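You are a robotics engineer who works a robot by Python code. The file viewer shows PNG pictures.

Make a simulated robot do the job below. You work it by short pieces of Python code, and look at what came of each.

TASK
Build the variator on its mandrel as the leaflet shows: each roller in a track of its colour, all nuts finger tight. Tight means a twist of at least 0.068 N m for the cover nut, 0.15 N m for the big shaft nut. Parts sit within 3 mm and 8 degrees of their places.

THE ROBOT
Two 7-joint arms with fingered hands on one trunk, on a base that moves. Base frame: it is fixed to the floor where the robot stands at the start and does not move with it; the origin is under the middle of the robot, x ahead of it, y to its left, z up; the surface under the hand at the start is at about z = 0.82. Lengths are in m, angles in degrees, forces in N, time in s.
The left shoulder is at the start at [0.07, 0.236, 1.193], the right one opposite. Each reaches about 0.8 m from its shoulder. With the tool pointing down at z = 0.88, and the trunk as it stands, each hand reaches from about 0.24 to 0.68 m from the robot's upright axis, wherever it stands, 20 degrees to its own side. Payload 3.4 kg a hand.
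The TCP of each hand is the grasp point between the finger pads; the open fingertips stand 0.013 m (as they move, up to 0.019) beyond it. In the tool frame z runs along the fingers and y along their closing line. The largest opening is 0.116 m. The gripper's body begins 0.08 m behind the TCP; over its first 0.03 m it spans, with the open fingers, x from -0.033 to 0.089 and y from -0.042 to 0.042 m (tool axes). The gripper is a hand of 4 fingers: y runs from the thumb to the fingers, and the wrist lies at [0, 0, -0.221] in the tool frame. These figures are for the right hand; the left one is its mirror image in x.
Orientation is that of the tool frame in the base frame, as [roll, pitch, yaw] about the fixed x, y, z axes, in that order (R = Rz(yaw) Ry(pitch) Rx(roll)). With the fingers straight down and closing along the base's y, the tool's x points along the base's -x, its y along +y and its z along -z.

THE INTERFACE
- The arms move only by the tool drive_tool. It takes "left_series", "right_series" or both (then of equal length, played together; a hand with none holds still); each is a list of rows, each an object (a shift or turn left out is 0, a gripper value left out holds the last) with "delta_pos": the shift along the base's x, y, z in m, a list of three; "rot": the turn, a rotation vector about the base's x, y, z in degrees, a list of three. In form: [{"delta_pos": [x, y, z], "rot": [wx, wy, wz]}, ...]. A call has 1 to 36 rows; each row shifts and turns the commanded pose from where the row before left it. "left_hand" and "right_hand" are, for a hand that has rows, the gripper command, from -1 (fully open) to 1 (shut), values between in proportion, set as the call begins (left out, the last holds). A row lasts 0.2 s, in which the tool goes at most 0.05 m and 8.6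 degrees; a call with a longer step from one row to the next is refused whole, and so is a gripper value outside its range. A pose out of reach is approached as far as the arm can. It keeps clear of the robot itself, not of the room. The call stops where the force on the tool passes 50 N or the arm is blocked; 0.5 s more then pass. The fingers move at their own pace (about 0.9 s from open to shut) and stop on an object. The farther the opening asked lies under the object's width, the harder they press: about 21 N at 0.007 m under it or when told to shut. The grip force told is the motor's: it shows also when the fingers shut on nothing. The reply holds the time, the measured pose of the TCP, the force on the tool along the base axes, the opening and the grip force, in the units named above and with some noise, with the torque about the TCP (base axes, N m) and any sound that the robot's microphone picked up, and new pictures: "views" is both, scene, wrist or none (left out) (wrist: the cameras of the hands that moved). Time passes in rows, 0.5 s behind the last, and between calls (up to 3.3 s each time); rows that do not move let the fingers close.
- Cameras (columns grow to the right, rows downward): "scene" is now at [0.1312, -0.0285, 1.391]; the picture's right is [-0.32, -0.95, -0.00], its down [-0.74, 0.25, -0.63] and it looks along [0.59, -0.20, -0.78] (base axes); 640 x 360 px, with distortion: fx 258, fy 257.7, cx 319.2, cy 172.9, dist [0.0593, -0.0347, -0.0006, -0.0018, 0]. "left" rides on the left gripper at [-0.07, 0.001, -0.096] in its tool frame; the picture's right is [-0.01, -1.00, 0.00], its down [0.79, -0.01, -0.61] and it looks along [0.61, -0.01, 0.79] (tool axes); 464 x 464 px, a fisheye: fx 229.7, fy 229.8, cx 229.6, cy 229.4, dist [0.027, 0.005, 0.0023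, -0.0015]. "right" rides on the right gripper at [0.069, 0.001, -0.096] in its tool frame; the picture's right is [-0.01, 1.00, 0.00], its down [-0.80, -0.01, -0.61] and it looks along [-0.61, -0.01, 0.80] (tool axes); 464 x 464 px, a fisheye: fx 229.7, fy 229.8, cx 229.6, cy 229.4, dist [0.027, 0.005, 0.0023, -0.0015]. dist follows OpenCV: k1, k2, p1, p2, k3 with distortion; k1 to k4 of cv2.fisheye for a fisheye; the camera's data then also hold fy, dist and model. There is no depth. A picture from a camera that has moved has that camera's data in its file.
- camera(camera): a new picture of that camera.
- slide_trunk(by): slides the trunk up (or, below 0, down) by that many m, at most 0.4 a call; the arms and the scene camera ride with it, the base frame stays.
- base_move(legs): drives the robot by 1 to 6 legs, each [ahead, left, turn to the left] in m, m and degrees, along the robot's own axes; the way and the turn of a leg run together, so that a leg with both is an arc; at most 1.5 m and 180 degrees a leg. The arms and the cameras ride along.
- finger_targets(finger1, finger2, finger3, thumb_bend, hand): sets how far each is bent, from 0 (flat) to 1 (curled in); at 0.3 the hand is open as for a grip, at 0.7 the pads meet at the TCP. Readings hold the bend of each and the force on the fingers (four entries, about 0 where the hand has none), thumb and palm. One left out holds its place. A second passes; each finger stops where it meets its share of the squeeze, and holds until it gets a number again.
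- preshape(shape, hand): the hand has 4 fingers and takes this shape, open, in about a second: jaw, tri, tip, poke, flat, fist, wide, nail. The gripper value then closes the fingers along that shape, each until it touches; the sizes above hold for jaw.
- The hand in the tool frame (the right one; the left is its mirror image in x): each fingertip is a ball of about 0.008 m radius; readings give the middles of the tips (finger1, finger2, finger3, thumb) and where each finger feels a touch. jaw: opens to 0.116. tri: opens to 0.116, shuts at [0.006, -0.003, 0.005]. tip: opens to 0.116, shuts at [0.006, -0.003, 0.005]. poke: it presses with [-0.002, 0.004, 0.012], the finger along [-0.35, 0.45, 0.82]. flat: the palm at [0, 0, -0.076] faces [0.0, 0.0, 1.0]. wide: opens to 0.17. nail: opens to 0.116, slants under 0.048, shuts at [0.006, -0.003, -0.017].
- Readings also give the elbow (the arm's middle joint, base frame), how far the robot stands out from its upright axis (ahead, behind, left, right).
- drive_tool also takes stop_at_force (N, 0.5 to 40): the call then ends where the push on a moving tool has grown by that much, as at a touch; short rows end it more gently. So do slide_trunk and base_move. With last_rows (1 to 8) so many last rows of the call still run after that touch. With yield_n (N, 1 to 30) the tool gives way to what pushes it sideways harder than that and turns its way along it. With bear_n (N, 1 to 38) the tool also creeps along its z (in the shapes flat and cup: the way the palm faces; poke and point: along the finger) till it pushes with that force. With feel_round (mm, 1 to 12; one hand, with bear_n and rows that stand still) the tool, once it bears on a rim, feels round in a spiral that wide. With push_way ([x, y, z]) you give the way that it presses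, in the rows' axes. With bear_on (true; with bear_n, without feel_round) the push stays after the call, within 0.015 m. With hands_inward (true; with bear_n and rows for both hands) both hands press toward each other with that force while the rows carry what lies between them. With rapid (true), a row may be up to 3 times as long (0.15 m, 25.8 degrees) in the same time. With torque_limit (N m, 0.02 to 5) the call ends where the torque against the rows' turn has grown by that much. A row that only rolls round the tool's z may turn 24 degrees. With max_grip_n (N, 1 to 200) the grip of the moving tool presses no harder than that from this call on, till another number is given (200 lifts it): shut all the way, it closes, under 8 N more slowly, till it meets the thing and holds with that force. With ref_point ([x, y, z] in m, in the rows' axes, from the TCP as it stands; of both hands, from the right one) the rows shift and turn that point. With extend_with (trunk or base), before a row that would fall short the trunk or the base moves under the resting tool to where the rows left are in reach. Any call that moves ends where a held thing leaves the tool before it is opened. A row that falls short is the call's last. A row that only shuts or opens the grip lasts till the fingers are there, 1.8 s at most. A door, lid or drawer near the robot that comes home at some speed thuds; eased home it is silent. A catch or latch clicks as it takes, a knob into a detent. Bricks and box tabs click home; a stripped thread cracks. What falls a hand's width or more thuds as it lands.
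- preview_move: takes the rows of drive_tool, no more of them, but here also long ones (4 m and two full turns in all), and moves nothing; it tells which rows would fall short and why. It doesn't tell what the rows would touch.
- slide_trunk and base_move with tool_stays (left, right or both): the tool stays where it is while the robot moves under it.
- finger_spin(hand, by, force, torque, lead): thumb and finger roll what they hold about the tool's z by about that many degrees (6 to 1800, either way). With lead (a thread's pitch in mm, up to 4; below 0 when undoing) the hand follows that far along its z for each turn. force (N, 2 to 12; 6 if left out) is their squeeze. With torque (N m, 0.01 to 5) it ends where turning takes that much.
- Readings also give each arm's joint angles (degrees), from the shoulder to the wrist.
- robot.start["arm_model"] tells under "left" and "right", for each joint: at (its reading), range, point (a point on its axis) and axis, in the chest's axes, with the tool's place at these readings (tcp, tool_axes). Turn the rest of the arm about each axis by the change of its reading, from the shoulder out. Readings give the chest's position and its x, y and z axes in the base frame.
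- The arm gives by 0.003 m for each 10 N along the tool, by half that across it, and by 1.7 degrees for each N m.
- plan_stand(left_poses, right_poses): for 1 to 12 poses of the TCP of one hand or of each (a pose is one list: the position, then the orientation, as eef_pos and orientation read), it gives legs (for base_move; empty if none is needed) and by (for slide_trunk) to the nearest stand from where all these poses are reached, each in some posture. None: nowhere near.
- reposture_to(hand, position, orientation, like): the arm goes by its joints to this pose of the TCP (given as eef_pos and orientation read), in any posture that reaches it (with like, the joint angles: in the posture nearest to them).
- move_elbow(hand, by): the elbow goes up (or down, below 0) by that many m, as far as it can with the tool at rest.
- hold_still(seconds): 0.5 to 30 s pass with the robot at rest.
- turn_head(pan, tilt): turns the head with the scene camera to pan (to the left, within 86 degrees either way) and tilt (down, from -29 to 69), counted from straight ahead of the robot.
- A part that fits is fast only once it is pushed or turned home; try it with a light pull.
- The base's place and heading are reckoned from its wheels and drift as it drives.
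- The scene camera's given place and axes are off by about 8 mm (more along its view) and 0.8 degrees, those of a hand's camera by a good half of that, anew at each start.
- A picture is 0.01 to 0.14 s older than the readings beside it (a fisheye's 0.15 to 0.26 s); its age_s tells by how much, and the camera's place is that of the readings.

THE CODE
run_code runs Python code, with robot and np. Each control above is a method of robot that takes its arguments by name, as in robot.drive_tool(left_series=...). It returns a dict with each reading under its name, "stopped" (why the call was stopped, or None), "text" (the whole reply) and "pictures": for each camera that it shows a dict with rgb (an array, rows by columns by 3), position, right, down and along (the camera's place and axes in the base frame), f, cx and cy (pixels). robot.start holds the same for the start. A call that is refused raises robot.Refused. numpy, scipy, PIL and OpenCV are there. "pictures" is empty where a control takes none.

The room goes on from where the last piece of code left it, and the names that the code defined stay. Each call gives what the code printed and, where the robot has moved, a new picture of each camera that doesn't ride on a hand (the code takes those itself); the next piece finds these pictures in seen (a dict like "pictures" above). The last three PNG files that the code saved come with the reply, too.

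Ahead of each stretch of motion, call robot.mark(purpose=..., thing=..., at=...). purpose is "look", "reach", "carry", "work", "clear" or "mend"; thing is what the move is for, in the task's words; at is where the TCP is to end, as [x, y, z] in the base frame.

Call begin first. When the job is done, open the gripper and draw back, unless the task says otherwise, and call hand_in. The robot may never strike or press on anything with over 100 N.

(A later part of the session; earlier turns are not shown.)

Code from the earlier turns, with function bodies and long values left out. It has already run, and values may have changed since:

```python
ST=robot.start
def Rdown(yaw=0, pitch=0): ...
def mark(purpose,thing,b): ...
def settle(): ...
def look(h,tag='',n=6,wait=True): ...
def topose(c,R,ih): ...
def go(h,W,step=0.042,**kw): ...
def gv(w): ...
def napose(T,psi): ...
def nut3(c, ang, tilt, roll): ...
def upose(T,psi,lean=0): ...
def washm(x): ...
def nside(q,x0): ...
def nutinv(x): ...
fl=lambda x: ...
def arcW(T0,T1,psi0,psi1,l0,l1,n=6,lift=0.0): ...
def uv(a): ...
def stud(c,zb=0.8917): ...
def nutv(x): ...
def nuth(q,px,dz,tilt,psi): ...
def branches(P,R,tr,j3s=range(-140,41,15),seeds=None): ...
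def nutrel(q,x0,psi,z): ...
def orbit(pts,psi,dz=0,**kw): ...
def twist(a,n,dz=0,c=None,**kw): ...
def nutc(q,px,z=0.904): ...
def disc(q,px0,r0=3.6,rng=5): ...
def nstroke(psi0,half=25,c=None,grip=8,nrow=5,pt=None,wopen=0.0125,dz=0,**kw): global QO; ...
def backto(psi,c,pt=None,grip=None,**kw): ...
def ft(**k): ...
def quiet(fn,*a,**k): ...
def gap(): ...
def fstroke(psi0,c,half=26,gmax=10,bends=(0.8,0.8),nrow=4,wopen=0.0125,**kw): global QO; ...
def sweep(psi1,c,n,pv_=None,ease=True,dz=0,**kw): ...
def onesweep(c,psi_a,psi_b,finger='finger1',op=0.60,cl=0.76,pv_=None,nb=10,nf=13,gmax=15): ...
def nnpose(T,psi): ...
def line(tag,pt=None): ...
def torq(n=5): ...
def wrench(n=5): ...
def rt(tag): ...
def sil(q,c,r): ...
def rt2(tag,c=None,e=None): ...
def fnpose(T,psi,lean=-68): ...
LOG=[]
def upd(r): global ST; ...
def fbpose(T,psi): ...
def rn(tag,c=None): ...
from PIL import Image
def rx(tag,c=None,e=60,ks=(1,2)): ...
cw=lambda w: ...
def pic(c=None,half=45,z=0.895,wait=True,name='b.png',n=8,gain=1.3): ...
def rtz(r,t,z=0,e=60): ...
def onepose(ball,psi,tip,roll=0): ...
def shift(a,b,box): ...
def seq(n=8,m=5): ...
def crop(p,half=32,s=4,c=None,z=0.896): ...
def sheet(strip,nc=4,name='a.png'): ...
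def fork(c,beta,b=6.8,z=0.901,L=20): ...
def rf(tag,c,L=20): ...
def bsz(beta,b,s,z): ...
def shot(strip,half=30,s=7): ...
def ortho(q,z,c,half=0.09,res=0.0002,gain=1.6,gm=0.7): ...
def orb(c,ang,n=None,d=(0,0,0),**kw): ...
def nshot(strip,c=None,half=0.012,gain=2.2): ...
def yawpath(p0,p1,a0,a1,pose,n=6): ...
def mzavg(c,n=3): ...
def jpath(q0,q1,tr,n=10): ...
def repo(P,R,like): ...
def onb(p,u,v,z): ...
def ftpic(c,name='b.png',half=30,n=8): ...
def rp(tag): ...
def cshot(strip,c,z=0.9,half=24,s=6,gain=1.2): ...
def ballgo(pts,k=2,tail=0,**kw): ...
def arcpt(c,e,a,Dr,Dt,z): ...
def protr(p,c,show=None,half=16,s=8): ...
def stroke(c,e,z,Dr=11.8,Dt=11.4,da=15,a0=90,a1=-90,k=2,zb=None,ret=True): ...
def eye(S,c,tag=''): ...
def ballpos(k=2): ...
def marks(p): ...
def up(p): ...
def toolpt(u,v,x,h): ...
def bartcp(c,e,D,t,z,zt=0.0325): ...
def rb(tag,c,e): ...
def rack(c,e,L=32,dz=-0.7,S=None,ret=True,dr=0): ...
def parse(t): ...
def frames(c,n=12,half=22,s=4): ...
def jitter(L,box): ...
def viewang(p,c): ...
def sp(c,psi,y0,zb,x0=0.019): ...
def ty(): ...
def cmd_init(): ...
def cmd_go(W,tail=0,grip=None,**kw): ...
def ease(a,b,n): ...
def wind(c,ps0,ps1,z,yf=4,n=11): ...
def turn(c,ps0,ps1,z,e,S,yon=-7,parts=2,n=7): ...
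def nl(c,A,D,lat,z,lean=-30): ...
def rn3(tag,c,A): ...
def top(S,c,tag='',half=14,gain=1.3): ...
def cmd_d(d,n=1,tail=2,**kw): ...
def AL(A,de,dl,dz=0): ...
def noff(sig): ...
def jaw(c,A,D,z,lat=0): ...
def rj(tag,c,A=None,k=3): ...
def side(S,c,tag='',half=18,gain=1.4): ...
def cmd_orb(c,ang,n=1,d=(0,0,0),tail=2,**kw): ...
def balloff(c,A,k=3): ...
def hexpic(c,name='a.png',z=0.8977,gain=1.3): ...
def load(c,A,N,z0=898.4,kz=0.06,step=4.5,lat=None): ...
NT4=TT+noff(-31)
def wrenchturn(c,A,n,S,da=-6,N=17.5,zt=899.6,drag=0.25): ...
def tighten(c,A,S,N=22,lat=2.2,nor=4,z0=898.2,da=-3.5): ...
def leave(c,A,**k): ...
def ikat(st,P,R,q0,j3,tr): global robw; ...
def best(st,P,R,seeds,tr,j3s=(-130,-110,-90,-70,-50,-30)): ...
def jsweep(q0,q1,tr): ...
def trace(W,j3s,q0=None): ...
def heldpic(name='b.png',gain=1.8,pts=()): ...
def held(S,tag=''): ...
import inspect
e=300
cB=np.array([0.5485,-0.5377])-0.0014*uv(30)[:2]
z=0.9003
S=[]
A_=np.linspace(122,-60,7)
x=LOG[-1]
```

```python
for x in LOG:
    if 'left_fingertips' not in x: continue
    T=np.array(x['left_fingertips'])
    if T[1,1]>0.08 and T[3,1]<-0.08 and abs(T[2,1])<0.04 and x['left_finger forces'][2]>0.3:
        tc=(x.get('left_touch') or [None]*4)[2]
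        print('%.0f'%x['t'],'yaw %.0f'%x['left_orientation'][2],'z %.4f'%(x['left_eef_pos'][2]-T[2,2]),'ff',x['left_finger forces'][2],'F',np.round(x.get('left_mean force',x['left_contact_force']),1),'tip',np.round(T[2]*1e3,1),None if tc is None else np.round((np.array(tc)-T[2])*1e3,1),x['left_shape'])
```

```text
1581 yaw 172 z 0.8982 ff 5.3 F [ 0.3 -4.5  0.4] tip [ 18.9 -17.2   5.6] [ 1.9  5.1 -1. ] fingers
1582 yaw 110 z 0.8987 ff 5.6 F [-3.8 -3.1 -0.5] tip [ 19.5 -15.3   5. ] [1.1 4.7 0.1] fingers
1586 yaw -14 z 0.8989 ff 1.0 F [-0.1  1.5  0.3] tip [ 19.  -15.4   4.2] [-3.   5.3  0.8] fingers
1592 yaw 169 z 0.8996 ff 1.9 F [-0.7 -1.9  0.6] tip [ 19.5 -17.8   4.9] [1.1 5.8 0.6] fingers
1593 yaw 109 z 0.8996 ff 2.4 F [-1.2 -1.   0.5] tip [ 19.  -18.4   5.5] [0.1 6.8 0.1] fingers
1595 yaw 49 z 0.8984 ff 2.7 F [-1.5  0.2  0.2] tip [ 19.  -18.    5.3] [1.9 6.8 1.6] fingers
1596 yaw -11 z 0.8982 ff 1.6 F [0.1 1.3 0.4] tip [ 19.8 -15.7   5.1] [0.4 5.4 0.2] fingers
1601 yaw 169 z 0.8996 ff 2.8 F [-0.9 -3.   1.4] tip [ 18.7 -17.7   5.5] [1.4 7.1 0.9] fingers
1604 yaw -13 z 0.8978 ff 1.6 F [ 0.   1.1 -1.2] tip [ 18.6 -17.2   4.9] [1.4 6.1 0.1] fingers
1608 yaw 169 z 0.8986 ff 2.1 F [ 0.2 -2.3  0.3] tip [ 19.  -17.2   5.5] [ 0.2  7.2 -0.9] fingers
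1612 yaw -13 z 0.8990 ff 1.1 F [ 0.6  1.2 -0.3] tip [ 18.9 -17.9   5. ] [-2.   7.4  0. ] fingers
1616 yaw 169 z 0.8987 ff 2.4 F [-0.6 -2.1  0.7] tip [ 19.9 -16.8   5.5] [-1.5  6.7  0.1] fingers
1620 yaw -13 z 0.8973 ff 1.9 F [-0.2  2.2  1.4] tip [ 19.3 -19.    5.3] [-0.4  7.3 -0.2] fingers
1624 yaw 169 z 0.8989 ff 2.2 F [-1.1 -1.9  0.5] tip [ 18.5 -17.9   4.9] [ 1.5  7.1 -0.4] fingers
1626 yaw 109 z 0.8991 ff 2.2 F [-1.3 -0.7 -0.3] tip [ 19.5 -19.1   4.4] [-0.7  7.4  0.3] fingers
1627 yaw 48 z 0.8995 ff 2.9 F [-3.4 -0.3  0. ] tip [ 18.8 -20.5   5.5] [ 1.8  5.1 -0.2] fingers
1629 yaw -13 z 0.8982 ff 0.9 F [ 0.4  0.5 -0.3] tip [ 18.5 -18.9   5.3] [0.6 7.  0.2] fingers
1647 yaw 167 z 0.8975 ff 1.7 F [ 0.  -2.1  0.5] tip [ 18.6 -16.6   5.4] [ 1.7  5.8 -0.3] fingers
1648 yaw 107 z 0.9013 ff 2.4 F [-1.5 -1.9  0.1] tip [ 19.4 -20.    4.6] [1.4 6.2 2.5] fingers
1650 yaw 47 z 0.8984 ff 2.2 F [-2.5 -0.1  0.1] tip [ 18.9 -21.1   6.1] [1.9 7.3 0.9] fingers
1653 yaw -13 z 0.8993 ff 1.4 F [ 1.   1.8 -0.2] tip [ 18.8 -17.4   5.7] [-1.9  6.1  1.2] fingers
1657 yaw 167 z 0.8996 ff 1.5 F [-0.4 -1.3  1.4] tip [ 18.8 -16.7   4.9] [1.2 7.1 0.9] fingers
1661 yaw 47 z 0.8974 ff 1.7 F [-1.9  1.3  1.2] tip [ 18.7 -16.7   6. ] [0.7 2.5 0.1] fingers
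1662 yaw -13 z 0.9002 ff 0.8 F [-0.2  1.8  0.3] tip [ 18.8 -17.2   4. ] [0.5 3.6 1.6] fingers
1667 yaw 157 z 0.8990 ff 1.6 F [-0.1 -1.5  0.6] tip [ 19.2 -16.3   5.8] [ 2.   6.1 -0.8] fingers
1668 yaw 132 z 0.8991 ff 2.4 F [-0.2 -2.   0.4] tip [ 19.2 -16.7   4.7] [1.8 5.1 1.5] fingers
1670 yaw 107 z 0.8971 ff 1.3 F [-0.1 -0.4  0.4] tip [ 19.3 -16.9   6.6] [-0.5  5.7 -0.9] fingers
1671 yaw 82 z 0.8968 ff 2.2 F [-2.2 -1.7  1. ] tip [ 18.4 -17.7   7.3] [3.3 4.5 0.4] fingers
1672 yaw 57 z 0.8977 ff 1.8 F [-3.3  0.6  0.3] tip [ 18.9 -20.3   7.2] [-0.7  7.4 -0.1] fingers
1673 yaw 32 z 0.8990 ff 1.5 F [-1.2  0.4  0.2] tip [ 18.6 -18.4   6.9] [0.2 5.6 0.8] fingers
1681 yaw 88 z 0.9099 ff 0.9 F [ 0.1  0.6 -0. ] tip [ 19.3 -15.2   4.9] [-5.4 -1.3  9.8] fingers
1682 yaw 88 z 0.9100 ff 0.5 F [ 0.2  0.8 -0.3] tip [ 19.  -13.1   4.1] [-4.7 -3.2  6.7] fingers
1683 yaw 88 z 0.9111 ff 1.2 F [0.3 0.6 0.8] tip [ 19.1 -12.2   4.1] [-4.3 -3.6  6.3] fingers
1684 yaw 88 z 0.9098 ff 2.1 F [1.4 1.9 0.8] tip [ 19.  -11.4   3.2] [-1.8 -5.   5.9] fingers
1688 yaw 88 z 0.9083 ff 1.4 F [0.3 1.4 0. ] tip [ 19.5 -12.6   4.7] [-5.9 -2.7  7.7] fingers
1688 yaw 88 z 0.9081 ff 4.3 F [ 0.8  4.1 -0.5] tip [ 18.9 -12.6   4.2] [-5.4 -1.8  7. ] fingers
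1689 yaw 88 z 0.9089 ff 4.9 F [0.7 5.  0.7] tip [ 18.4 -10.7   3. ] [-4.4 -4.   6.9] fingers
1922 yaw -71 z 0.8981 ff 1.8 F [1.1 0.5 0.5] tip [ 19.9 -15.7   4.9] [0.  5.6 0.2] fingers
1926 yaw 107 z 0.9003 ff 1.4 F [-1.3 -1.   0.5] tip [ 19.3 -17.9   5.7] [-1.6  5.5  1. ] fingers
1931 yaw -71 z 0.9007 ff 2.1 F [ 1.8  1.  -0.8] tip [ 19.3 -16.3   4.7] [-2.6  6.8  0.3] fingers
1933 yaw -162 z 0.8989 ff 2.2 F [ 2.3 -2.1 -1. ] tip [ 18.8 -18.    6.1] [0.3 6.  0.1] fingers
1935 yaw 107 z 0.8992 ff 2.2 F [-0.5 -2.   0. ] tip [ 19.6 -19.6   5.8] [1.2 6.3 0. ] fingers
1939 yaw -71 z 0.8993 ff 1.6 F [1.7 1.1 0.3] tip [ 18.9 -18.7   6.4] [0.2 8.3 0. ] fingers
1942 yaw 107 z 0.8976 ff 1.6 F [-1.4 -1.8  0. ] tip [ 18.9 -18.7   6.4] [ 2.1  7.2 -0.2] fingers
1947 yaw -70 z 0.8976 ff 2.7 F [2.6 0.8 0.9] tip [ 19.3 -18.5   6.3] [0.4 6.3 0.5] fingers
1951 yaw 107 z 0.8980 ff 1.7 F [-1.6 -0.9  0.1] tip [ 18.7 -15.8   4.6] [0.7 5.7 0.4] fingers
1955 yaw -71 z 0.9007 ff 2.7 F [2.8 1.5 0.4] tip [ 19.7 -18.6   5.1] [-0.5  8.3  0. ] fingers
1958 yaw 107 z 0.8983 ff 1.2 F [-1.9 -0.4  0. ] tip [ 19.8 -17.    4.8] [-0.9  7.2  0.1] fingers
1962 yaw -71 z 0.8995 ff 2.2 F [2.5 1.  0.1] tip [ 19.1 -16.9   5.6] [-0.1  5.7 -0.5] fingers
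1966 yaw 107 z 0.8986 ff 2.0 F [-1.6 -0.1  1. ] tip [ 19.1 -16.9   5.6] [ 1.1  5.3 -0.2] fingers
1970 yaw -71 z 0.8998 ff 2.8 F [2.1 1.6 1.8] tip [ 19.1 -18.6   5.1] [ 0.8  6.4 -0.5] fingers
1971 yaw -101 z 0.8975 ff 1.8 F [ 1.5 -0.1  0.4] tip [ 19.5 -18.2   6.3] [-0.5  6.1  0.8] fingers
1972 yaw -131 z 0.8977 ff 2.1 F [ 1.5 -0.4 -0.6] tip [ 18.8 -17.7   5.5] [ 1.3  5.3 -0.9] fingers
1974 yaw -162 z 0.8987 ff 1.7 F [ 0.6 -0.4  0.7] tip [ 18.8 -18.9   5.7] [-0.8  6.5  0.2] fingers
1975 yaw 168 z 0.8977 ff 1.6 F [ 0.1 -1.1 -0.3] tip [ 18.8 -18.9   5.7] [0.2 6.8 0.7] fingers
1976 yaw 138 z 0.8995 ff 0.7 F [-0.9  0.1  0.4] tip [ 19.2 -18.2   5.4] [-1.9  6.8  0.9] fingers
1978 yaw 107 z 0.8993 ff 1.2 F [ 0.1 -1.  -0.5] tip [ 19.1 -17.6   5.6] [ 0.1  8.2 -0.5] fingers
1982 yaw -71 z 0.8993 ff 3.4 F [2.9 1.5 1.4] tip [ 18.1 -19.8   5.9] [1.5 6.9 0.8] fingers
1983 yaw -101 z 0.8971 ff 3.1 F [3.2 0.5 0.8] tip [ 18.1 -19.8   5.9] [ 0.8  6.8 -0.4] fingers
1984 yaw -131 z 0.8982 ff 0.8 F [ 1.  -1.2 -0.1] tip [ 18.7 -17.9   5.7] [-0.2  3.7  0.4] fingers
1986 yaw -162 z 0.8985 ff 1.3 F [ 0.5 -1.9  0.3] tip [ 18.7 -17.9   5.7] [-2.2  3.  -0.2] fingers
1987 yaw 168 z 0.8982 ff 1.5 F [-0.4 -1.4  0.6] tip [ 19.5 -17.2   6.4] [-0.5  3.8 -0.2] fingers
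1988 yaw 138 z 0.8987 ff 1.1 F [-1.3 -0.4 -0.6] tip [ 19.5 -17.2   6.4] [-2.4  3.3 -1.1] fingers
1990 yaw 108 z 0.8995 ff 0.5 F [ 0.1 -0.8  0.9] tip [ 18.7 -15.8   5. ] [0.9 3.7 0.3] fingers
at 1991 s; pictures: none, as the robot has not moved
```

```python
for x in LOG:
    if 'left_fingertips' not in x or not (1480<x['t']<1584): continue
    T=np.array(x['left_fingertips']); o=x['left_orientation']
    print('%.0f'%x['t'],np.round(o).astype(int),np.round(x['left_eef_pos'],4),'ff',x['left_finger forces'][:5],'F',np.round(x.get('left_mean force',x['left_contact_force']),1),'y',np.round(T[:,1]*1e3).astype(int),x['left_shape'])
```

```text
0  -8] [ 0.2954 -0.5933  0.9031] ff [0.0, 0.0, 2.5, 0.0, 0.1] F [-1.1 -1.8  1.1] y [ 13  13 -12 -14] tip
1505 [180   0  -8] [ 0.2955 -0.5923  0.903 ] ff [0.0, 0.0, 6.5, 0.1, 0.0] F [-2.  -4.9  2.2] y [ 13  13 -10 -14] tip
1507 [180   0  -8] [ 0.2958 -0.5916  0.9029] ff [0.1, 0.0, 11.3, 0.0, 0.0] F [-1.4 -9.5  4.3] y [ 13  13 -10 -14] tip
1508 [180   0  -8] [ 0.2782 -0.5622  0.9008] ff [0.0, 0.1, 0.1, 0.1, 0.1] F [-0.1 -0.3 -0.8] y [ 13  13 -15 -14] tip
1510 [180   0  -8] [ 0.2779 -0.5618  0.9003] ff [0.1, 0.1, 0.1, 0.0, 0.0] F [-0.1 -0.1 -0. ] y [ 13  56  14 -14] fingers
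1511 [180   0  -8] [ 0.278  -0.5617  0.9003] ff [0.0, 0.1, 0.0, 0.0, 0.0] F [0.  0.  0.2] y [ 13  78  19 -14] fingers
1512 [180   0  -8] [ 0.278  -0.5617  0.9003] ff [0.0, 0.1, 0.0, 0.1, 0.1] F [-0.1 -0.2  0.1] y [ 13  83  20 -14] fingers
1514 [-180    0  -13] [ 0.2748 -0.5837  0.867 ] ff [0.0, 0.0, 0.1, 0.0, 0.1] F [ 0.2 -0.  -0.5] y [ 13  84  20 -14] fingers
1514 [-180    0  -13] [ 0.2755 -0.5849  0.8679] ff [0.1, 0.0, 0.0, 0.0, 0.0] F [ 0.1 -0.1  0. ] y [ 13  84  20 -14] fingers
1515 [-180    0  -13] [ 0.2783 -0.5847  0.8668] ff [0.0, 0.0, 0.1, 0.0, 0.0] F [-0.2 -0.1  0. ] y [ 13  84  20 -14] fingers
1516 [-180    0  -13] [ 0.2801 -0.5838  0.8664] ff [0.1, 0.1, 0.0, 0.1, 0.0] F [ 0.3 -0.1 -0. ] y [ 13  84  20 -14] fingers
1516 [-180    0  -13] [ 0.2793 -0.5845  0.8666] ff [0.0, 0.1, 0.0, 0.0, 0.1] F [-0.4 -0.5  0.5] y [ 13  84  20 -14] fingers
1517 [-180    0  -13] [ 0.2798 -0.585   0.867 ] ff [0.0, 0.0, 0.3, 0.0, 0.0] F [-0.4 -0.2 -0.2] y [ 13  84  20 -14] fingers
1518 [-180    0  -13] [ 0.2811 -0.5852  0.867 ] ff [0.1, 0.0, 1.2, 0.0, 0.1] F [-1.1  0.4 -0.2] y [ 13  84  20 -14] fingers
1518 [-180    0  -13] [ 0.283  -0.5858  0.867 ] ff [0.0, 0.0, 2.6, 0.0, 0.0] F [-2.2  0.6 -0.1] y [ 13  84  20 -14] fingers
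1520 [-180    0  -13] [ 0.283  -0.5805  0.8673] ff [0.0, 0.1, 4.7, 0.0, 0.0] F [-4.5 -1.4  0.2] y [ 13  84  20 -14] fingers
1521 [-180    0  -13] [ 0.2852 -0.5755  0.8673] ff [0.0, 0.0, 3.5, 0.0, 0.0] F [-3.5 -0.3 -1.1] y [ 13  84  22 -14] fingers
1522 [-180    0  -13] [ 0.2876 -0.5674  0.8674] ff [0.0, 0.1, 3.3, 0.1, 0.0] F [-2.9  2.2 -0.4] y [ 13  84  22 -14] fingers
1523 [-180    0  -13] [ 0.2882 -0.5609  0.8666] ff [0.0, 0.0, 2.7, 0.0, 0.1] F [-2.2  1.4  0.3] y [ 13  84  19 -14] fingers
1524 [-180    0  -13] [ 0.2911 -0.5547  0.8669] ff [0.0, 0.1, 1.3, 0.0, 0.0] F [-0.3  0.9  0.9] y [ 13  84  18 -14] fingers
1525 [-180    0  -13] [ 0.2796 -0.5628  0.8676] ff [0.0, 0.0, 0.1, 0.0, 0.0] F [ 0.6 -0.8  0. ] y [ 13  84  20 -14] fingers
1527 [-180    0  -13] [ 0.2832 -0.5857  0.8667] ff [0.0, 0.0, 2.1, 0.0, 0.0] F [-2.   0.1  0.3] y [ 13  84  19 -14] fingers
1528 [-180    0  -13] [ 0.2818 -0.5862  0.867 ] ff [0.0, 0.0, 4.2, 0.0, 0.0] F [-3.9  1.  -0. ] y [ 13  84  18 -14] fingers
1529 [-180    0  -13] [ 0.2837 -0.5872  0.8672] ff [0.0, 0.0, 0.1, 0.0, 0.1] F [-5.3  1.6  3.1] y [ 13  84  21 -14] fingers
1530 [-180    0  -13] [ 0.2845 -0.5854  0.8686] ff [0.1, 0.0, 0.0, 0.0, 0.1] F [-7.5  1.9  5.6] y [ 13  84  20 -14] fingers
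1534 [-180    0  -13] [ 0.2836 -0.5853  0.8679] ff [0.0, 0.1, 0.0, 0.1, 0.0] F [-4.   1.3  3.6] y [ 13  84  20 -14] fingers
1535 [-180    0  -13] [ 0.2858 -0.5716  0.8653] ff [0.1, 0.0, 0.1, 0.0, 0.1] F [-0.1 -0.2  0.2] y [ 13  84  20 -14] fingers
1537 [-180    0  -13] [ 0.2905 -0.5557  0.8651] ff [0.0, 0.0, 0.0, 0.1, 0.0] F [-2.6  0.8  1. ] y [ 13  84  20 -14] fingers
1538 [-180    0  -13] [ 0.2789 -0.5624  0.8628] ff [0.0, 0.1, 0.1, 0.0, 0.0] F [ 0.5 -0.5 -0.8] y [ 13  84  20 -14] fingers
1539 [-180    0  -13] [ 0.2819 -0.5873  0.8644] ff [0.1, 0.0, 2.3, 0.0, 0.0] F [-2.1  1.5 -1. ] y [ 13  84  20 -14] fingers
1540 [-180    0  -13] [ 0.2859 -0.5716  0.8648] ff [0.0, 0.1, 0.1, 0.0, 0.0] F [-2.3  0.4  1.4] y [ 13  84  19 -14] fingers
1542 [-180    0  -13] [ 0.292  -0.5545  0.8653] ff [0.0, 0.0, 0.2, 0.0, 0.1] F [-0.2  0.8  0. ] y [ 13  84  20 -14] fingers
1542 [-180    0  -13] [ 0.2775 -0.5625  0.8653] ff [0.0, 0.0, 0.1, 0.0, 0.0] F [-0.3 -0.2  0.3] y [ 13  84  20 -14] fingers
1544 [-180    0  -13] [ 0.2828 -0.5855  0.8661] ff [0.0, 0.0, 2.6, 0.0, 0.1] F [-2.5  0.   0.9] y [ 13  84  19 -14] fingers
1544 [-180    0  -13] [ 0.2856 -0.5774  0.8634] ff [0.1, 0.0, 0.1, 0.0, 0.0] F [-2.3  0.6  1.3] y [ 13  84  20 -14] fingers
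1545 [-180    0  -13] [ 0.2848 -0.5783  0.8642] ff [0.0, 0.1, 0.1, 0.0, 0.0] F [-3.8  0.9  2.1] y [ 13  84  20 -14] fingers
1549 [-180    0  -13] [ 0.2849 -0.5783  0.8642] ff [0.1, 0.0, 0.1, 0.0, 0.0] F [-4.7  1.1  1.8] y [ 13  84  20 -14] fingers
1550 [-180    0  -13] [ 0.2849 -0.5783  0.8642] ff [0.0, 0.1, 0.0, 0.0, 0.1] F [-4.6  1.1  2.9] y [ 13  84  20 -14] fingers
1550 [-180    0  -13] [ 0.2849 -0.5783  0.8642] ff [0.1, 0.1, 0.2, 0.1, 0.0] F [-4.7  1.1  2.6] y [ 13  84  20 -14] fingers
1551 [-180    0  -13] [ 0.2849 -0.5783  0.8642] ff [0.1, 0.1, 0.1, 0.0, 0.1] F [-4.8  0.9  2.2] y [ 13  84  20 -14] fingers
1551 [-180    0  -13] [ 0.2849 -0.5783  0.8642] ff [0.0, 0.0, 0.1, 0.1, 0.1] F [-4.7  0.7  2.3] y [ 13  84  20 -14] fingers
1552 [-180    0  -13] [ 0.285  -0.5783  0.8642] ff [0.0, 0.0, 0.0, 0.1, 0.0] F [-4.4  1.4  2.6] y [ 13  84  20 -14] fingers
1553 [-180    0  -13] [ 0.2849 -0.5783  0.8642] ff [0.1, 0.0, 0.0, 0.0, 0.1] F [-4.6  0.8  2.6] y [ 13  84  20 -14] fingers
1553 [-180    0  -13] [ 0.2849 -0.5783  0.8642] ff [0.0, 0.0, 0.0, 0.1, 0.1] F [-4.6  1.   2.4] y [ 13  84  20 -14] fingers
1556 [-180    0  -13] [ 0.2791 -0.5765  0.868 ] ff [0.0, 0.1, 0.0, 0.0, 0.0] F [0.  0.6 0.4] y [ 13  84  20 -14] fingers
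1557 [-180    0  -13] [ 0.2816 -0.5767  0.8684] ff [0.1, 0.0, 0.0, 0.0, 0.1] F [ 0.1 -0.3 -0.1] y [ 13  84  20 -14] fingers
1558 [-180    0  -13] [ 0.2814 -0.5762  0.8693] ff [0.0, 0.1, 0.0, 0.0, 0.0] F [-0.2 -0.  -0.3] y [ 13  84  20 -14] fingers
1558 [-180    0  -13] [ 0.2836 -0.578   0.8678] ff [0.0, 0.0, 0.8, 0.0, 0.0] F [-0.7  0.2 -0.2] y [ 13  84  20 -14] fingers
1559 [-180    0  -13] [ 0.285  -0.5771  0.8679] ff [0.0, 0.0, 2.7, 0.1, 0.0] F [-2.6  0.7  0.6] y [ 13  84  20 -14] fingers
1560 [-180    0  -13] [ 0.285  -0.5779  0.8688] ff [0.0, 0.0, 4.6, 0.0, 0.0] F [-4.3  0.8  0.8] y [ 13  84  21 -14] fingers
1561 [-180    0  -13] [ 0.286  -0.5771  0.8705] ff [0.0, 0.0, 9.1, 0.0, 0.0] F [-7.7 -1.   3.1] y [ 13  84  18 -14] fingers
1562 [-180    0  -13] [ 0.2861 -0.5772  0.8707] ff [0.0, 0.0, 10.2, 0.0, 0.0] F [-9.5  0.5  3.6] y [ 13  84  18 -14] fingers
1563 [-180    0  -13] [ 0.2873 -0.5695  0.8695] ff [0.0, 0.1, 7.7, 0.0, 0.0] F [-8.8 -0.9  0.2] y [ 13  84  18 -14] fingers
1564 [-180    0  -13] [ 0.2918 -0.5568  0.8705] ff [0.0, 0.0, 0.1, 0.0, 0.1] F [-8.6  2.3  1.3] y [ 13  84  17 -14] fingers
1565 [-180    0  -13] [ 0.2771 -0.5637  0.871 ] ff [0.0, 0.0, 0.1, 0.0, 0.0] F [-0.1  0.7 -0.4] y [ 13  84  17 -14] fingers
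1566 [-180    0  -13] [ 0.2827 -0.5874  0.8684] ff [0.0, 0.0, 3.7, 0.0, 0.1] F [-3.5  0.5  0.2] y [ 13  84  17 -14] fingers
1568 [-180    0  -13] [ 0.285  -0.5731  0.869 ] ff [0.0, 0.1, 0.0, 0.1, 0.0] F [-6.6  2.1  3.4] y [ 13  84  15 -14] fingers
1569 [-180    0  -13] [ 0.2881 -0.5551  0.8682] ff [0.1, 0.0, 0.1, 0.0, 0.1] F [-8.9  2.8  2. ] y [ 13  84  15 -14] fingers
1570 [-180    0  -13] [ 0.276  -0.5631  0.8687] ff [0.0, 0.1, 0.0, 0.0, 0.0] F [ 0.   0.8 -0.5] y [ 13  84  14 -14] fingers
1571 [-180    0  -13] [ 0.2785 -0.5634  0.9325] ff [0.1, 0.0, 0.0, 0.0, 0.0] F [ 0.7  0.4 -0.5] y [ 13  84  14 -14] fingers
1573 [-180    0  -13] [ 0.2783 -0.5633  0.9325] ff [0.0, 0.0, 0.0, 0.1, 0.0] F [-0.1  0.1 -0.1] y [ 58  92  -7 -86] fingers
1578 [180   0 172] [ 0.3337 -0.5776  0.9149] ff [0.1, 0.0, 0.0, 0.1, 0.0] F [0.  0.4 0.1] y [ 92  93 -15 -93] fingers
1579 [-180    0  172] [ 0.3378 -0.5743  0.9047] ff [0.1, 0.1, 0.0, 0.0, 0.0] F [0.1 0.  0.1] y [ 92  93 -15 -93] fingers
1581 [-180    0  172] [ 0.3383 -0.5655  0.9038] ff [0.0, 0.1, 5.3, 0.0, 0.1] F [ 0.3 -4.5  0.4] y [ 92  93 -17 -93] fingers
1582 [-180    0  110] [ 0.3286 -0.586   0.9037] ff [0.0, 0.1, 5.6, 0.1, 0.1] F [-3.8 -3.1 -0.5] y [ 92  93 -15 -93] fingers
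at 1991 s; pictures: none, as the robot has not moved
```

```python
z=0.8998; S=[]
wind(cB,-60,122,z); eye(S,cB,'free')
cmd_go([sp(cB,122,y,z) for y in (0,-4,-7.5)],tail=1,max_grip_n=8); rx('on',cB,e,(2,)); eye(S,cB,'on')
A_=np.linspace(122,-58,3)
for k in range(2):
    cmd_go([sp(cB,ps,-7.5,z) for ps in np.linspace(A_[k],A_[k+1],5)[1:]],rapid=True); rx('sw',cB,e,(2,)); eye(S,cB,'%.0f'%A_[k+1])
sheet(S,2,'a.png')
```

```text
on t1994.6 yaw 122 F(0.2 2.4 0.7) Mz -0.010 ff [0.0, 0.0, 2.6, 0.1] g 1.2 f3(-2.2 9.8 0.9003)@[-1.2 6.7 1.1] 
sw t1996.1 yaw 32 F(4.3 1.1 -0.8) Mz 0.025 ff [0.0, 0.1, 3.8, 0.0] g 2.6 f3(9.7 1.4 0.8994)@[1.7 6.1 0.2] 
sw t1997.6 yaw -58 F(0.2 -0.6 0.0) Mz -0.000 ff [0.1, 0.1, 1.4, 0.0] g 0.7 f3(-1.6 -9.3 0.8987)@[0.6 3.0 0.1]
at 1998 s; pictures: scene, a.png
```

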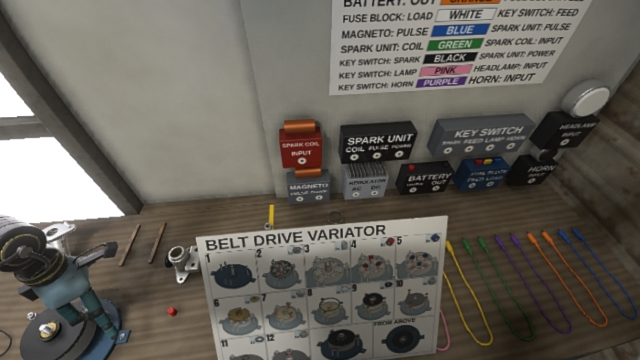

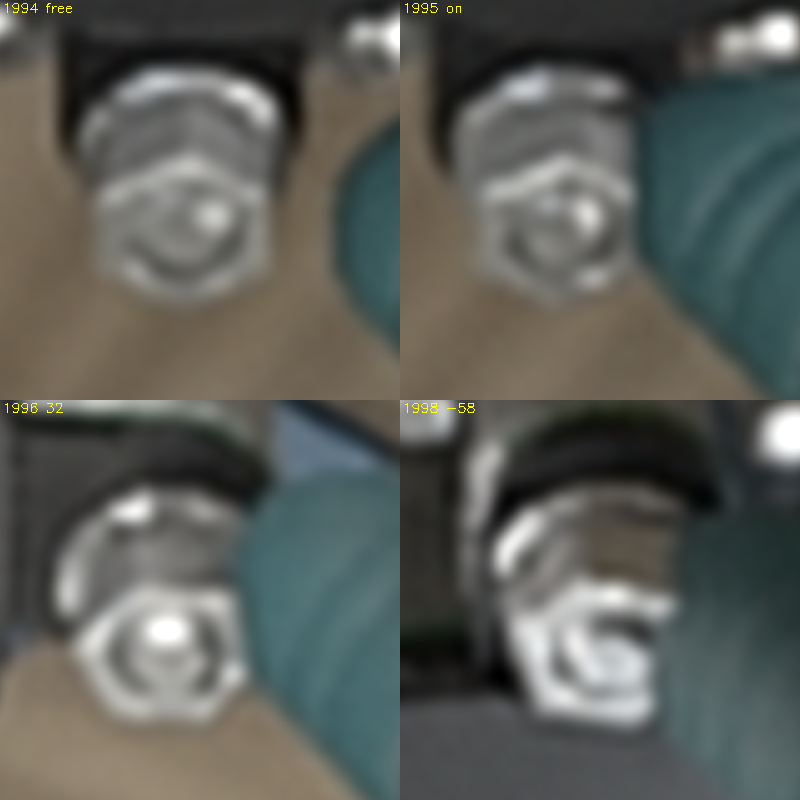

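```python
cmd_go([sp(cB,-58,y,0.9008) for y in (-3,4)],tail=1,max_grip_n=6)
print(LOG[0]['t'])
last=None
for x in LOG:
    if 'left_fingertips' not in x or not (x['t']<1500): continue
    T=np.array(x['left_fingertips']); o=x['left_orientation']; ff=x['left_finger forces']
    if max(ff[:5])<0.8: continue
    print('%.0f'%x['t'],'%d %d %d'%tuple(np.round(o)),'z%.4f'%x['left_eef_pos'][2],ff[:3],ff[4],'Fz%.1f'%x.get('left_mean force',x['left_contact_force'])[2],np.round(T[:,1]*1e3).astype(int),x['left_shape'][:3])
```

```text
1012.6
1018 -179 68 37 z0.9322 [0.0, 4.2, 4.7] 0.0 Fz-0.1 [  6  11 -12  -7] tip
1030 180 74 39 z0.9134 [0.0, 0.1, 2.5] 0.0 Fz4.8 [ 15  16 -20 -15] tip
1054 -180 0 -113 z0.8813 [0.0, 2.9, 3.8] 0.1 Fz10.6 [ 4 10 -7 -6] nai
1056 -180 -1 -113 z0.8789 [0.0, 2.8, 4.8] 0.1 Fz12.9 [ 5 10 -8 -6] nai
1058 -180 -1 -113 z0.8805 [0.0, 0.0, 3.8] 0.0 Fz15.6 [ 5  9 -6 -9] nai
1059 -180 -1 -113 z0.8799 [0.0, 0.4, 10.0] 0.1 Fz22.8 [ 6  9 -6 -9] nai
1068 -180 -1 -113 z0.8761 [0.0, 1.5, 1.8] 0.1 Fz10.8 [ 6 12 -7 -6] nai
1070 180 -1 -137 z0.8761 [0.1, 0.0, 1.3] 0.0 Fz6.7 [ 8 12 -9 -7] nai
1085 180 0 -138 z0.8742 [0.0, 3.0, 2.7] 0.0 Fz6.0 [  7  11 -12  -6] nai
1090 180 0 -138 z0.8742 [0.0, 3.3, 2.5] 0.0 Fz6.9 [  7  11 -12  -6] nai
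1090 180 0 -138 z0.8742 [0.0, 3.2, 2.4] 0.1 Fz7.1 [  7  11 -12  -6] nai
1091 180 0 -138 z0.8742 [0.1, 3.2, 2.4] 0.1 Fz7.0 [  7  11 -12  -6] nai
1092 180 0 -138 z0.8742 [0.1, 3.1, 2.5] 0.1 Fz6.9 [  7  11 -12  -6] nai
1093 180 0 -138 z0.8743 [0.1, 3.2, 2.6] 0.0 Fz7.0 [  7  11 -12  -6] nai
1104 -180 0 -138 z0.9211 [0.0, 4.7, 4.5] 0.0 Fz0.2 [  7  10 -13  -5] tip
1104 -180 0 -138 z0.9215 [0.1, 4.9, 3.2] 0.0 Fz-1.4 [  7  10 -13  -5] tip
1109 -180 0 -138 z0.9215 [0.0, 0.1, 1.1] 0.0 Fz0.4 [ 16  16 -15 -15] tip
1110 -180 0 -138 z0.9219 [0.0, 0.0, 1.7] 0.0 Fz-0.6 [ 16  16 -16 -15] tip
1111 -180 0 -138 z0.9214 [0.0, 0.0, 2.5] 0.1 Fz-0.4 [ 16  16 -16 -15] tip
1112 -180 0 -138 z0.9216 [0.0, 0.0, 3.3] 0.0 Fz-0.8 [ 16  16 -16 -15] tip
1113 -180 0 -138 z0.9218 [0.0, 0.1, 4.7] 0.1 Fz0.1 [ 16  16 -16 -15] tip
1114 -180 0 -138 z0.9220 [0.1, 0.0, 6.3] 0.0 Fz1.7 [ 16  16 -16 -15] tip
1115 -180 0 -138 z0.9229 [0.0, 0.0, 6.9] 0.1 Fz-2.0 [ 16  16 -16 -15] tip
1116 -180 0 -138 z0.9232 [0.0, 0.0, 7.7] 0.0 Fz-2.6 [ 16  16 -16 -15] tip
1117 -180 0 -138 z0.9242 [0.0, 0.0, 7.0] 0.0 Fz-1.9 [ 16  16 -14 -15] tip
1118 -180 0 -138 z0.9251 [0.0, 0.0, 6.8] 0.0 Fz-0.3 [ 16  16 -14 -15] tip
1119 -180 0 -138 z0.9267 [0.0, 0.1, 6.4] 0.0 Fz1.6 [ 16  16 -13 -15] tip
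1120 -180 0 -138 z0.9285 [0.0, 0.0, 5.4] 0.0 Fz1.4 [ 16  16 -14 -15] tip
1122 -180 0 -138 z0.9294 [0.0, 0.0, 5.6] 0.0 Fz3.3 [ 16  16 -12 -15] tip
1123 -180 0 -138 z0.9316 [0.1, 0.1, 3.9] 0.0 Fz3.4 [ 16  16 -14 -15] tip
1193 180 0 137 z0.9007 [1.8, 0.0, 0.0] 0.0 Fz5.0 [ 37  95 -91 -93] fin
1199 180 0 137 z0.8988 [1.5, 0.1, 0.0] 0.0 Fz5.6 [ 47  95 -91 -93] fin
1219 -180 20 87 z0.8920 [0.1, 0.1, 1.7] 0.1 Fz12.8 [ 8  8 -7 -7] nai
1220 -180 20 72 z0.8914 [0.1, 0.2, 8.4] 0.1 Fz12.4 [ 8  8 -7 -7] nai
1221 -180 20 57 z0.8901 [0.1, 0.1, 5.9] 0.1 Fz11.0 [ 8  7 -7 -7] nai
1222 -180 20 42 z0.8894 [0.1, 0.1, 4.9] 0.1 Fz12.4 [ 8  6 -9 -7] nai
1250 -180 0 -3 z0.9046 [0.0, 0.6, 1.0] 0.1 Fz3.8 [ 6  7 -8 -6] tip
1264 180 0 -93 z0.8892 [0.0, 3.1, 0.0] 0.1 Fz3.7 [10  6 -9 -5] nai
1266 180 0 -93 z0.8892 [0.0, 6.1, 0.0] 0.0 Fz6.0 [ 9  6 -9 -6] nai
1267 180 0 -93 z0.8896 [0.0, 0.0, 0.9] 0.1 Fz9.8 [10  4 -9 -5] nai
1268 180 0 -93 z0.8863 [0.0, 0.1, 2.0] 0.0 Fz9.8 [ 9  7 -8 -6] nai
1269 -180 0 -93 z0.8847 [0.0, 0.0, 3.4] 0.1 Fz14.1 [ 9  8 -7 -6] nai
1271 -180 0 -93 z0.8839 [0.0, 0.2, 11.5] 0.0 Fz16.7 [ 8  7 -7 -6] nai
1282 180 0 -93 z0.8810 [0.0, 11.2, 4.4] 0.0 Fz16.4 [ 5  7 -8 -7] nai
1284 -180 0 -93 z0.8801 [0.0, 2.3, 0.2] 0.1 Fz17.4 [ 6  6 -9 -8] nai
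1285 -180 -1 -93 z0.8793 [0.0, 4.0, 0.0] 0.2 Fz19.8 [ 6  6 -9 -8] nai
1286 -180 -1 -93 z0.8786 [0.0, 3.2, 0.1] 0.1 Fz22.4 [ 6  6 -9 -8] nai
1288 -180 -1 -93 z0.8777 [0.1, 16.0, 5.6] 0.0 Fz24.0 [ 5  6 -9 -7] nai
1289 -180 -1 -93 z0.8778 [0.1, 3.7, 0.0] 0.0 Fz24.0 [ 6  6 -9 -7] nai
1290 -180 -1 -93 z0.8780 [0.0, 16.3, 13.2] 0.1 Fz24.9 [ 6  6 -9 -8] nai
1291 -180 -1 -93 z0.8777 [0.0, 5.4, 0.0] 0.0 Fz24.8 [ 6  6 -9 -8] nai
1292 -180 -1 -93 z0.8777 [0.0, 6.6, 0.0] 0.0 Fz24.1 [ 4  6 -9 -9] nai
1293 -180 -1 -108 z0.8777 [0.0, 7.7, 0.1] 0.0 Fz23.8 [ 6  8 -8 -8] nai
1295 -180 -1 -123 z0.8780 [0.1, 19.9, 0.0] 0.0 Fz25.5 [ 6  8 -8 -8] nai
1296 -180 -1 -138 z0.8783 [0.1, 16.3, 0.0] 0.1 Fz28.1 [ 6  8 -8 -8] nai
1298 -180 -1 -153 z0.8797 [0.0, 16.9, 0.1] 0.0 Fz26.0 [ 6  8 -8 -8] nai
1299 -180 -1 -168 z0.8784 [0.0, 15.2, 0.1] 0.1 Fz26.1 [ 6  8 -8 -8] nai
1300 -180 -1 177 z0.8792 [0.0, 17.0, 0.0] 0.1 Fz26.2 [ 6  8 -8 -8] nai
1308 -180 0 -125 z0.8782 [0.0, 1.1, 0.2] 0.0 Fz7.5 [ 11  11 -11 -10] nai
1308 -180 0 -125 z0.8764 [0.0, 1.3, 0.5] 0.1 Fz10.0 [ 11  11 -11 -10] nai
1310 -180 -1 -125 z0.8739 [0.0, 4.4, 0.4] 0.0 Fz15.3 [ 11   8 -12 -10] nai
1315 -180 -1 -125 z0.8711 [0.0, 0.0, 6.2] 0.0 Fz15.2 [ 5  7 -8 -9] nai
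1334 -180 0 -134 z0.8834 [0.9, 2.1, 1.8] 1.5 Fz21.7 [ 18  21 -21 -19] nai
1361 180 74 -131 z0.8475 [0.1, 0.9, 1.5] 0.0 Fz1.8 [ 15  16 -16 -14] tip
1362 180 74 -130 z0.8474 [0.0, 2.3, 3.8] 0.1 Fz5.5 [ 15  15 -16 -14] tip
1362 180 74 -130 z0.8474 [0.0, 2.3, 4.0] 0.0 Fz5.8 [ 15  15 -16 -14] tip
1364 -180 74 -130 z0.8464 [0.0, 4.6, 8.5] 0.0 Fz6.5 [  8  10 -13  -4] tip
1366 180 74 -131 z0.8683 [0.1, 4.5, 4.5] 0.0 Fz0.4 [  8  10 -12  -4] tip
1367 180 74 -131 z0.8684 [0.0, 4.5, 4.4] 0.1 Fz0.0 [  8  10 -12  -4] tip
1375 180 74 158 z0.9158 [0.1, 4.5, 4.5] 0.0 Fz0.1 [  8  10 -12  -4] tip
1382 -180 74 106 z0.9020 [0.0, 4.6, 4.5] 0.1 Fz0.0 [  8  10 -12  -4] tip
1382 -180 74 106 z0.9017 [0.1, 4.5, 4.5] 0.1 Fz0.0 [  8  10 -12  -4] tip
1387 -179 74 106 z0.9650 [0.0, 4.5, 4.3] 0.0 Fz-0.2 [  8  10 -12  -4] tip
1395 -180 74 65 z0.9528 [0.0, 4.4, 4.4] 0.0 Fz-0.3 [  8  10 -12  -4] tip
1397 -179 74 64 z0.9458 [0.1, 4.4, 4.5] 0.1 Fz-0.0 [  8  10 -12  -4] tip
1397 -179 74 64 z0.9460 [0.0, 4.4, 4.4] 0.1 Fz-0.2 [  8  10 -12  -4] tip
1399 -179 74 64 z0.9304 [0.1, 4.4, 4.4] 0.0 Fz0.5 [  8  10 -12  -4] tip
1400 -179 74 64 z0.9304 [0.1, 4.5, 4.4] 0.1 Fz-0.4 [  8  10 -12  -4] tip
1400 -179 74 64 z0.9282 [0.0, 4.5, 4.5] 0.0 Fz0.5 [  8  10 -12  -4] tip
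1419 180 0 -8 z0.9149 [0.0, 0.0, 2.9] 0.1 Fz2.3 [ 20  20 -22 -22] tip
1420 180 0 -8 z0.9152 [0.0, 0.0, 3.6] 0.0 Fz3.7 [ 20  20 -21 -22] tip
1421 -180 0 -8 z0.9137 [0.0, 0.0, 4.9] 0.0 Fz4.7 [ 20  20 -21 -22] tip
1425 -180 0 -8 z0.9069 [0.0, 0.0, 1.4] 0.0 Fz0.7 [ 20  20 -22 -22] tip
1426 -180 0 -8 z0.9060 [0.0, 0.0, 3.4] 0.0 Fz0.9 [ 20  20 -22 -22] tip
1427 180 0 -8 z0.9064 [0.1, 0.1, 4.8] 0.0 Fz1.1 [ 20  20 -23 -22] tip
1430 180 0 -8 z0.9061 [0.0, 0.0, 0.8] 0.0 Fz0.3 [ 20  20 -20 -22] tip
1431 180 0 -8 z0.9055 [0.0, 0.1, 1.4] 0.0 Fz0.3 [ 20  20 -20 -22] tip
1431 180 0 -8 z0.9065 [0.0, 0.0, 1.3] 0.1 Fz0.7 [ 20  20 -22 -22] tip
1432 180 0 -8 z0.9056 [0.0, 0.0, 1.8] 0.1 Fz0.3 [ 20  20 -22 -22] tip
1433 180 0 -8 z0.9058 [0.1, 0.0, 1.1] 0.0 Fz0.4 [ 20  20 -22 -22] tip
1434 180 0 -8 z0.9064 [0.0, 0.0, 1.6] 0.0 Fz0.2 [ 20  20 -20 -22] tip
1435 180 0 -8 z0.9056 [0.0, 0.0, 4.2] 0.1 Fz1.4 [ 20  20 -19 -22] tip
1437 180 0 -8 z0.9054 [0.0, 0.1, 3.3] 0.1 Fz-0.5 [ 20  20 -23 -22] tip
1438 -180 0 -8 z0.9053 [0.0, 0.0, 4.1] 0.1 Fz-0.4 [ 20  20 -21 -22] tip
1444 -180 0 -8 z0.9051 [0.0, 0.1, 3.5] 0.0 Fz-1.4 [ 20  20 -23 -22] tip
1452 180 0 -8 z0.9046 [0.1, 0.0, 3.6] 0.0 Fz2.0 [ 20  20 -18 -22] tip
1460 180 0 -8 z0.9017 [0.0, 0.0, 1.8] 0.0 Fz1.2 [ 20  20 -20 -22] tip
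1487 180 0 -8 z0.9070 [0.0, 0.0, 2.4] 0.0 Fz3.7 [ 7  7 -4 -4] tip
at 1999 s; pictures: scene
```

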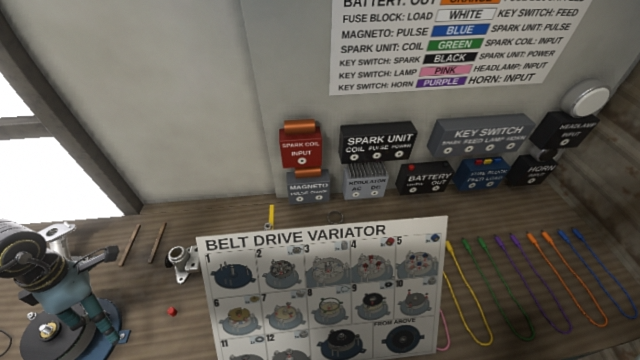

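```python
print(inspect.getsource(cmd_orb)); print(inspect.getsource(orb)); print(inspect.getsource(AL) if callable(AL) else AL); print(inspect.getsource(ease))
NT1=np.array([-0.019,0.0936,-0.004])
def jaw1(c,A,D,z,lat=0):
    R=Rdown(A-270); return topose(np.r_[c[:2],z]+bsz(A,D,-lat,0),R,NT1),R
trace([jaw1(cB,A,4,0.9) for A in range(210,400,20)],[-100,-100])
for x in LOG:
    if 1690<x['t']<1800 and 'left_fingertips' in x and x['left_finger forces'][4]>0.5:
        T=np.array(x['left_fingertips']); tc=(x.get('left_touch') or [None]*4)[3]
        if x['left_finger forces'][4]<13: print('%.0f'%x['t'],x['left_finger forces'][4],np.round(T[3]*1e3,1),None if tc is None else np.round((np.array(tc)-T[3])*1e3,1),x['left_bend'])
```

```text
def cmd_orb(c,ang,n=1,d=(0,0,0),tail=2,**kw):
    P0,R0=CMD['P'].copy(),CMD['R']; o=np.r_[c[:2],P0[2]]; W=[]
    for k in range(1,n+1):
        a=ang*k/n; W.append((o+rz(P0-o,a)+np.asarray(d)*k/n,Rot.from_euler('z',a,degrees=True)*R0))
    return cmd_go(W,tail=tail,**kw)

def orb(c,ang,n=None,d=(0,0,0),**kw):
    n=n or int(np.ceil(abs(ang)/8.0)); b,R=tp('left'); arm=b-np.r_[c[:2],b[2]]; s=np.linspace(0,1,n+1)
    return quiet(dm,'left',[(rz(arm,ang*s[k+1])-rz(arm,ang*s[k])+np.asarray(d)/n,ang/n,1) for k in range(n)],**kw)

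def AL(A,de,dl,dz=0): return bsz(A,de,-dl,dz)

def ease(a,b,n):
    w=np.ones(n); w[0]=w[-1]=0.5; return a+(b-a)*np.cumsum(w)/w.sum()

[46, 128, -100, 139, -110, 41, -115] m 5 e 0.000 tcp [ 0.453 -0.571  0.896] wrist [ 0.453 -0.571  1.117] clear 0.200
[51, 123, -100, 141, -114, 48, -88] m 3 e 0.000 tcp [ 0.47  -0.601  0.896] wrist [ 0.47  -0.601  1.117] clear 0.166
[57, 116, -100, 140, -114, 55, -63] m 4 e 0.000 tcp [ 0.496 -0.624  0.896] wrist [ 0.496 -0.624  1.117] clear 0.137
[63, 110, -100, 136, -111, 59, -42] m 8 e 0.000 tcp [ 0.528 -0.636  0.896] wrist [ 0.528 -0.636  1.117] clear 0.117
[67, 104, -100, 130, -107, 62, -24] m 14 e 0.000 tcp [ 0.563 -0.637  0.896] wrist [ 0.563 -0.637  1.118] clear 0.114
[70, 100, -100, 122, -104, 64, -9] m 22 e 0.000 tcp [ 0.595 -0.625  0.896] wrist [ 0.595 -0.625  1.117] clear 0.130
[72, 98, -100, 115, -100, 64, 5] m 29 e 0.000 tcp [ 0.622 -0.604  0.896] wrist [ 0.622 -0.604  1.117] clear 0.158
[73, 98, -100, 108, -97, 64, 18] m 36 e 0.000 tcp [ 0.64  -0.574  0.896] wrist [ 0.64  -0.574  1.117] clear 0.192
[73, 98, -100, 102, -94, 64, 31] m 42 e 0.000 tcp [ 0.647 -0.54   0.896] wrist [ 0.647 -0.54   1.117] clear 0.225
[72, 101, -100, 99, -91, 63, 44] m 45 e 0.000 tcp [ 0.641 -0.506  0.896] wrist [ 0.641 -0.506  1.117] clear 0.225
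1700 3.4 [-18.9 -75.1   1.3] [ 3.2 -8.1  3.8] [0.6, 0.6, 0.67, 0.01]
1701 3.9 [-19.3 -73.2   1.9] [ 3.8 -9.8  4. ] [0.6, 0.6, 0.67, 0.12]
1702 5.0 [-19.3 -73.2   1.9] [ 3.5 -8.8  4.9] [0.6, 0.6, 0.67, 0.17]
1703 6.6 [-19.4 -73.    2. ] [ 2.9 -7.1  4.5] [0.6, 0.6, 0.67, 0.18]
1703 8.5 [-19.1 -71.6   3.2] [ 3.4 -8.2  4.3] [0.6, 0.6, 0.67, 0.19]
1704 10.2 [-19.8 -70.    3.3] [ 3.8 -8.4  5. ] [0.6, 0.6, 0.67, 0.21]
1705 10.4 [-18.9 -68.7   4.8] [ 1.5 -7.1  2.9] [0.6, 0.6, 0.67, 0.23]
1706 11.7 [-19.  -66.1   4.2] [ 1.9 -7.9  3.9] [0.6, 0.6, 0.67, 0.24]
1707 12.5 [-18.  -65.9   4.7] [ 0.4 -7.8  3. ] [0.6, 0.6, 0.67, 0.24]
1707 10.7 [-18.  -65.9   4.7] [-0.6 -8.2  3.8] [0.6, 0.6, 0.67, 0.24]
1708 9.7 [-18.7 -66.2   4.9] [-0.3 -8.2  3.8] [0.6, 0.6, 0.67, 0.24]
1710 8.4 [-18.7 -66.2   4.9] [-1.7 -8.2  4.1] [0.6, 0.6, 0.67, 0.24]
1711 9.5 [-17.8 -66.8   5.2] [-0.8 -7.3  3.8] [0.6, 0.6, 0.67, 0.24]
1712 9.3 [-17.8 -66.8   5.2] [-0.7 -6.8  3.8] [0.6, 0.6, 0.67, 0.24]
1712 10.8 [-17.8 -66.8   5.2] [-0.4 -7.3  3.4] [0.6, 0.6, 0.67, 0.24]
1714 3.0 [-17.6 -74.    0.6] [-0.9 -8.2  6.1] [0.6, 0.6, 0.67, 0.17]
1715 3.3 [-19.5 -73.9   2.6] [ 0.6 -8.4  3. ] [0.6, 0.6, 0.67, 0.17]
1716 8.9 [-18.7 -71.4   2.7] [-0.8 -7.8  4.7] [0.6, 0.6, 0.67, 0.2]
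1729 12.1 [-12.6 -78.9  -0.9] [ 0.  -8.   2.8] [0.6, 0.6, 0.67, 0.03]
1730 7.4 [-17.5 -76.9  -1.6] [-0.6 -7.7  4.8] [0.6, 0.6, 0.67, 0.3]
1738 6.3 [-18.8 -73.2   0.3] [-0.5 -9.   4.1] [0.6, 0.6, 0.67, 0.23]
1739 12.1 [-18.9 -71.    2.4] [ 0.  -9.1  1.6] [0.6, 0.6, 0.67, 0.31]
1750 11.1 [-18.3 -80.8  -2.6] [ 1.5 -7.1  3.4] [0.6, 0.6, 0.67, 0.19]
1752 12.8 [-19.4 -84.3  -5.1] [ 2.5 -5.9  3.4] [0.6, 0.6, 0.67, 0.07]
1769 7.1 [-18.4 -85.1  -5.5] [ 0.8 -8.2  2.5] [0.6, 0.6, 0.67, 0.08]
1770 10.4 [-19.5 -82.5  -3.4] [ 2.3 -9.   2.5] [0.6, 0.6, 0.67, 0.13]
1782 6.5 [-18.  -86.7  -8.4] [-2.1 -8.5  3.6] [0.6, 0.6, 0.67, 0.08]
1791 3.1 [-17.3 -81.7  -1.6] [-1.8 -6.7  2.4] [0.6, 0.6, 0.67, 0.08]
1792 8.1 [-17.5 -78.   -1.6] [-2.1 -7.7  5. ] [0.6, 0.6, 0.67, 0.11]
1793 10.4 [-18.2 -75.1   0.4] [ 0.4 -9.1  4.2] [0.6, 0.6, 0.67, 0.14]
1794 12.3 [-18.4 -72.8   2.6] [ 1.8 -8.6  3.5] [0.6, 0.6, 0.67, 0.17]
at 1999 s; pictures: none, as the robot has not moved
```

```python
mark('mend','cover nut',jaw1(cB,385,10,0.90)[0])
cmd_d([0,0,0.034],n=3,tail=0,max_grip_n=200)
ft(finger1=0.17,finger2=0.65,finger3=0.65,thumb_bend=0.7)
B1=np.array([-0.019,0.074,0.0015])
def nail1(c,A,D,z,lat=0):
    "finger 1's ball D mm from the stud toward azimuth A"
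    R=Rdown(A-270); return topose(np.r_[c[:2],z]+bsz(A,D,-lat,0),R,B1),R
r=go('left',[nail1(cB,340,30,0.934),nail1(cB,385,26,0.925),nail1(cB,385,20,0.9035)],step=0.025)
settle(); print(ST['left_fingertips'],ST['left_bend']); F=rj('free',cB,385,0)
S=[]; eye(S,cB,'free'); p=look('left',n=4); Image.fromarray(p['rgb']).save('b.png'); sheet(S,1,'a.png')
```

```text
ft t=2001.1 ff [0.1, 0.0, 0.0, 0.0, 0.0, 0.1] tips [[-0.0187, 0.0793, -0.0012], [0.0193, 0.0539, 0.0095], [0.0186, -0.0149, 0.0042], [-0.0191, -0.0117, 0.0059]] 
  >> stops so far: 2, the hardest at 64 N
preview left : every row is in reach
left t=2006.8 at [ 0.6405 -0.5159  0.905 ] yaw 115.0 tilt [-0. -0.] F [ 1.1 -0.1  1.2] M [ 0.01 -0.02  0.03] w 0.0711 g 0.0 j [  74  102 -100  102  -93   65   42]
  >> stops so far: 2, the hardest at 64 N
[[-0.0186, 0.0781, -0.001], [0.0186, 0.0155, 0.0049], [0.0186, -0.0149, 0.0042], [-0.0191, -0.0075, 0.0054]] [0.18, 0.65, 0.65, 0.7]
free t2007.3 A385 F(0.1 0.4 -0.6) Mz -0.049 ff 0.0 tip [78.1 -1. ] ball (16.4 0.2 0.9071)
at 2007 s; pictures: scene, b.png, a.png
```

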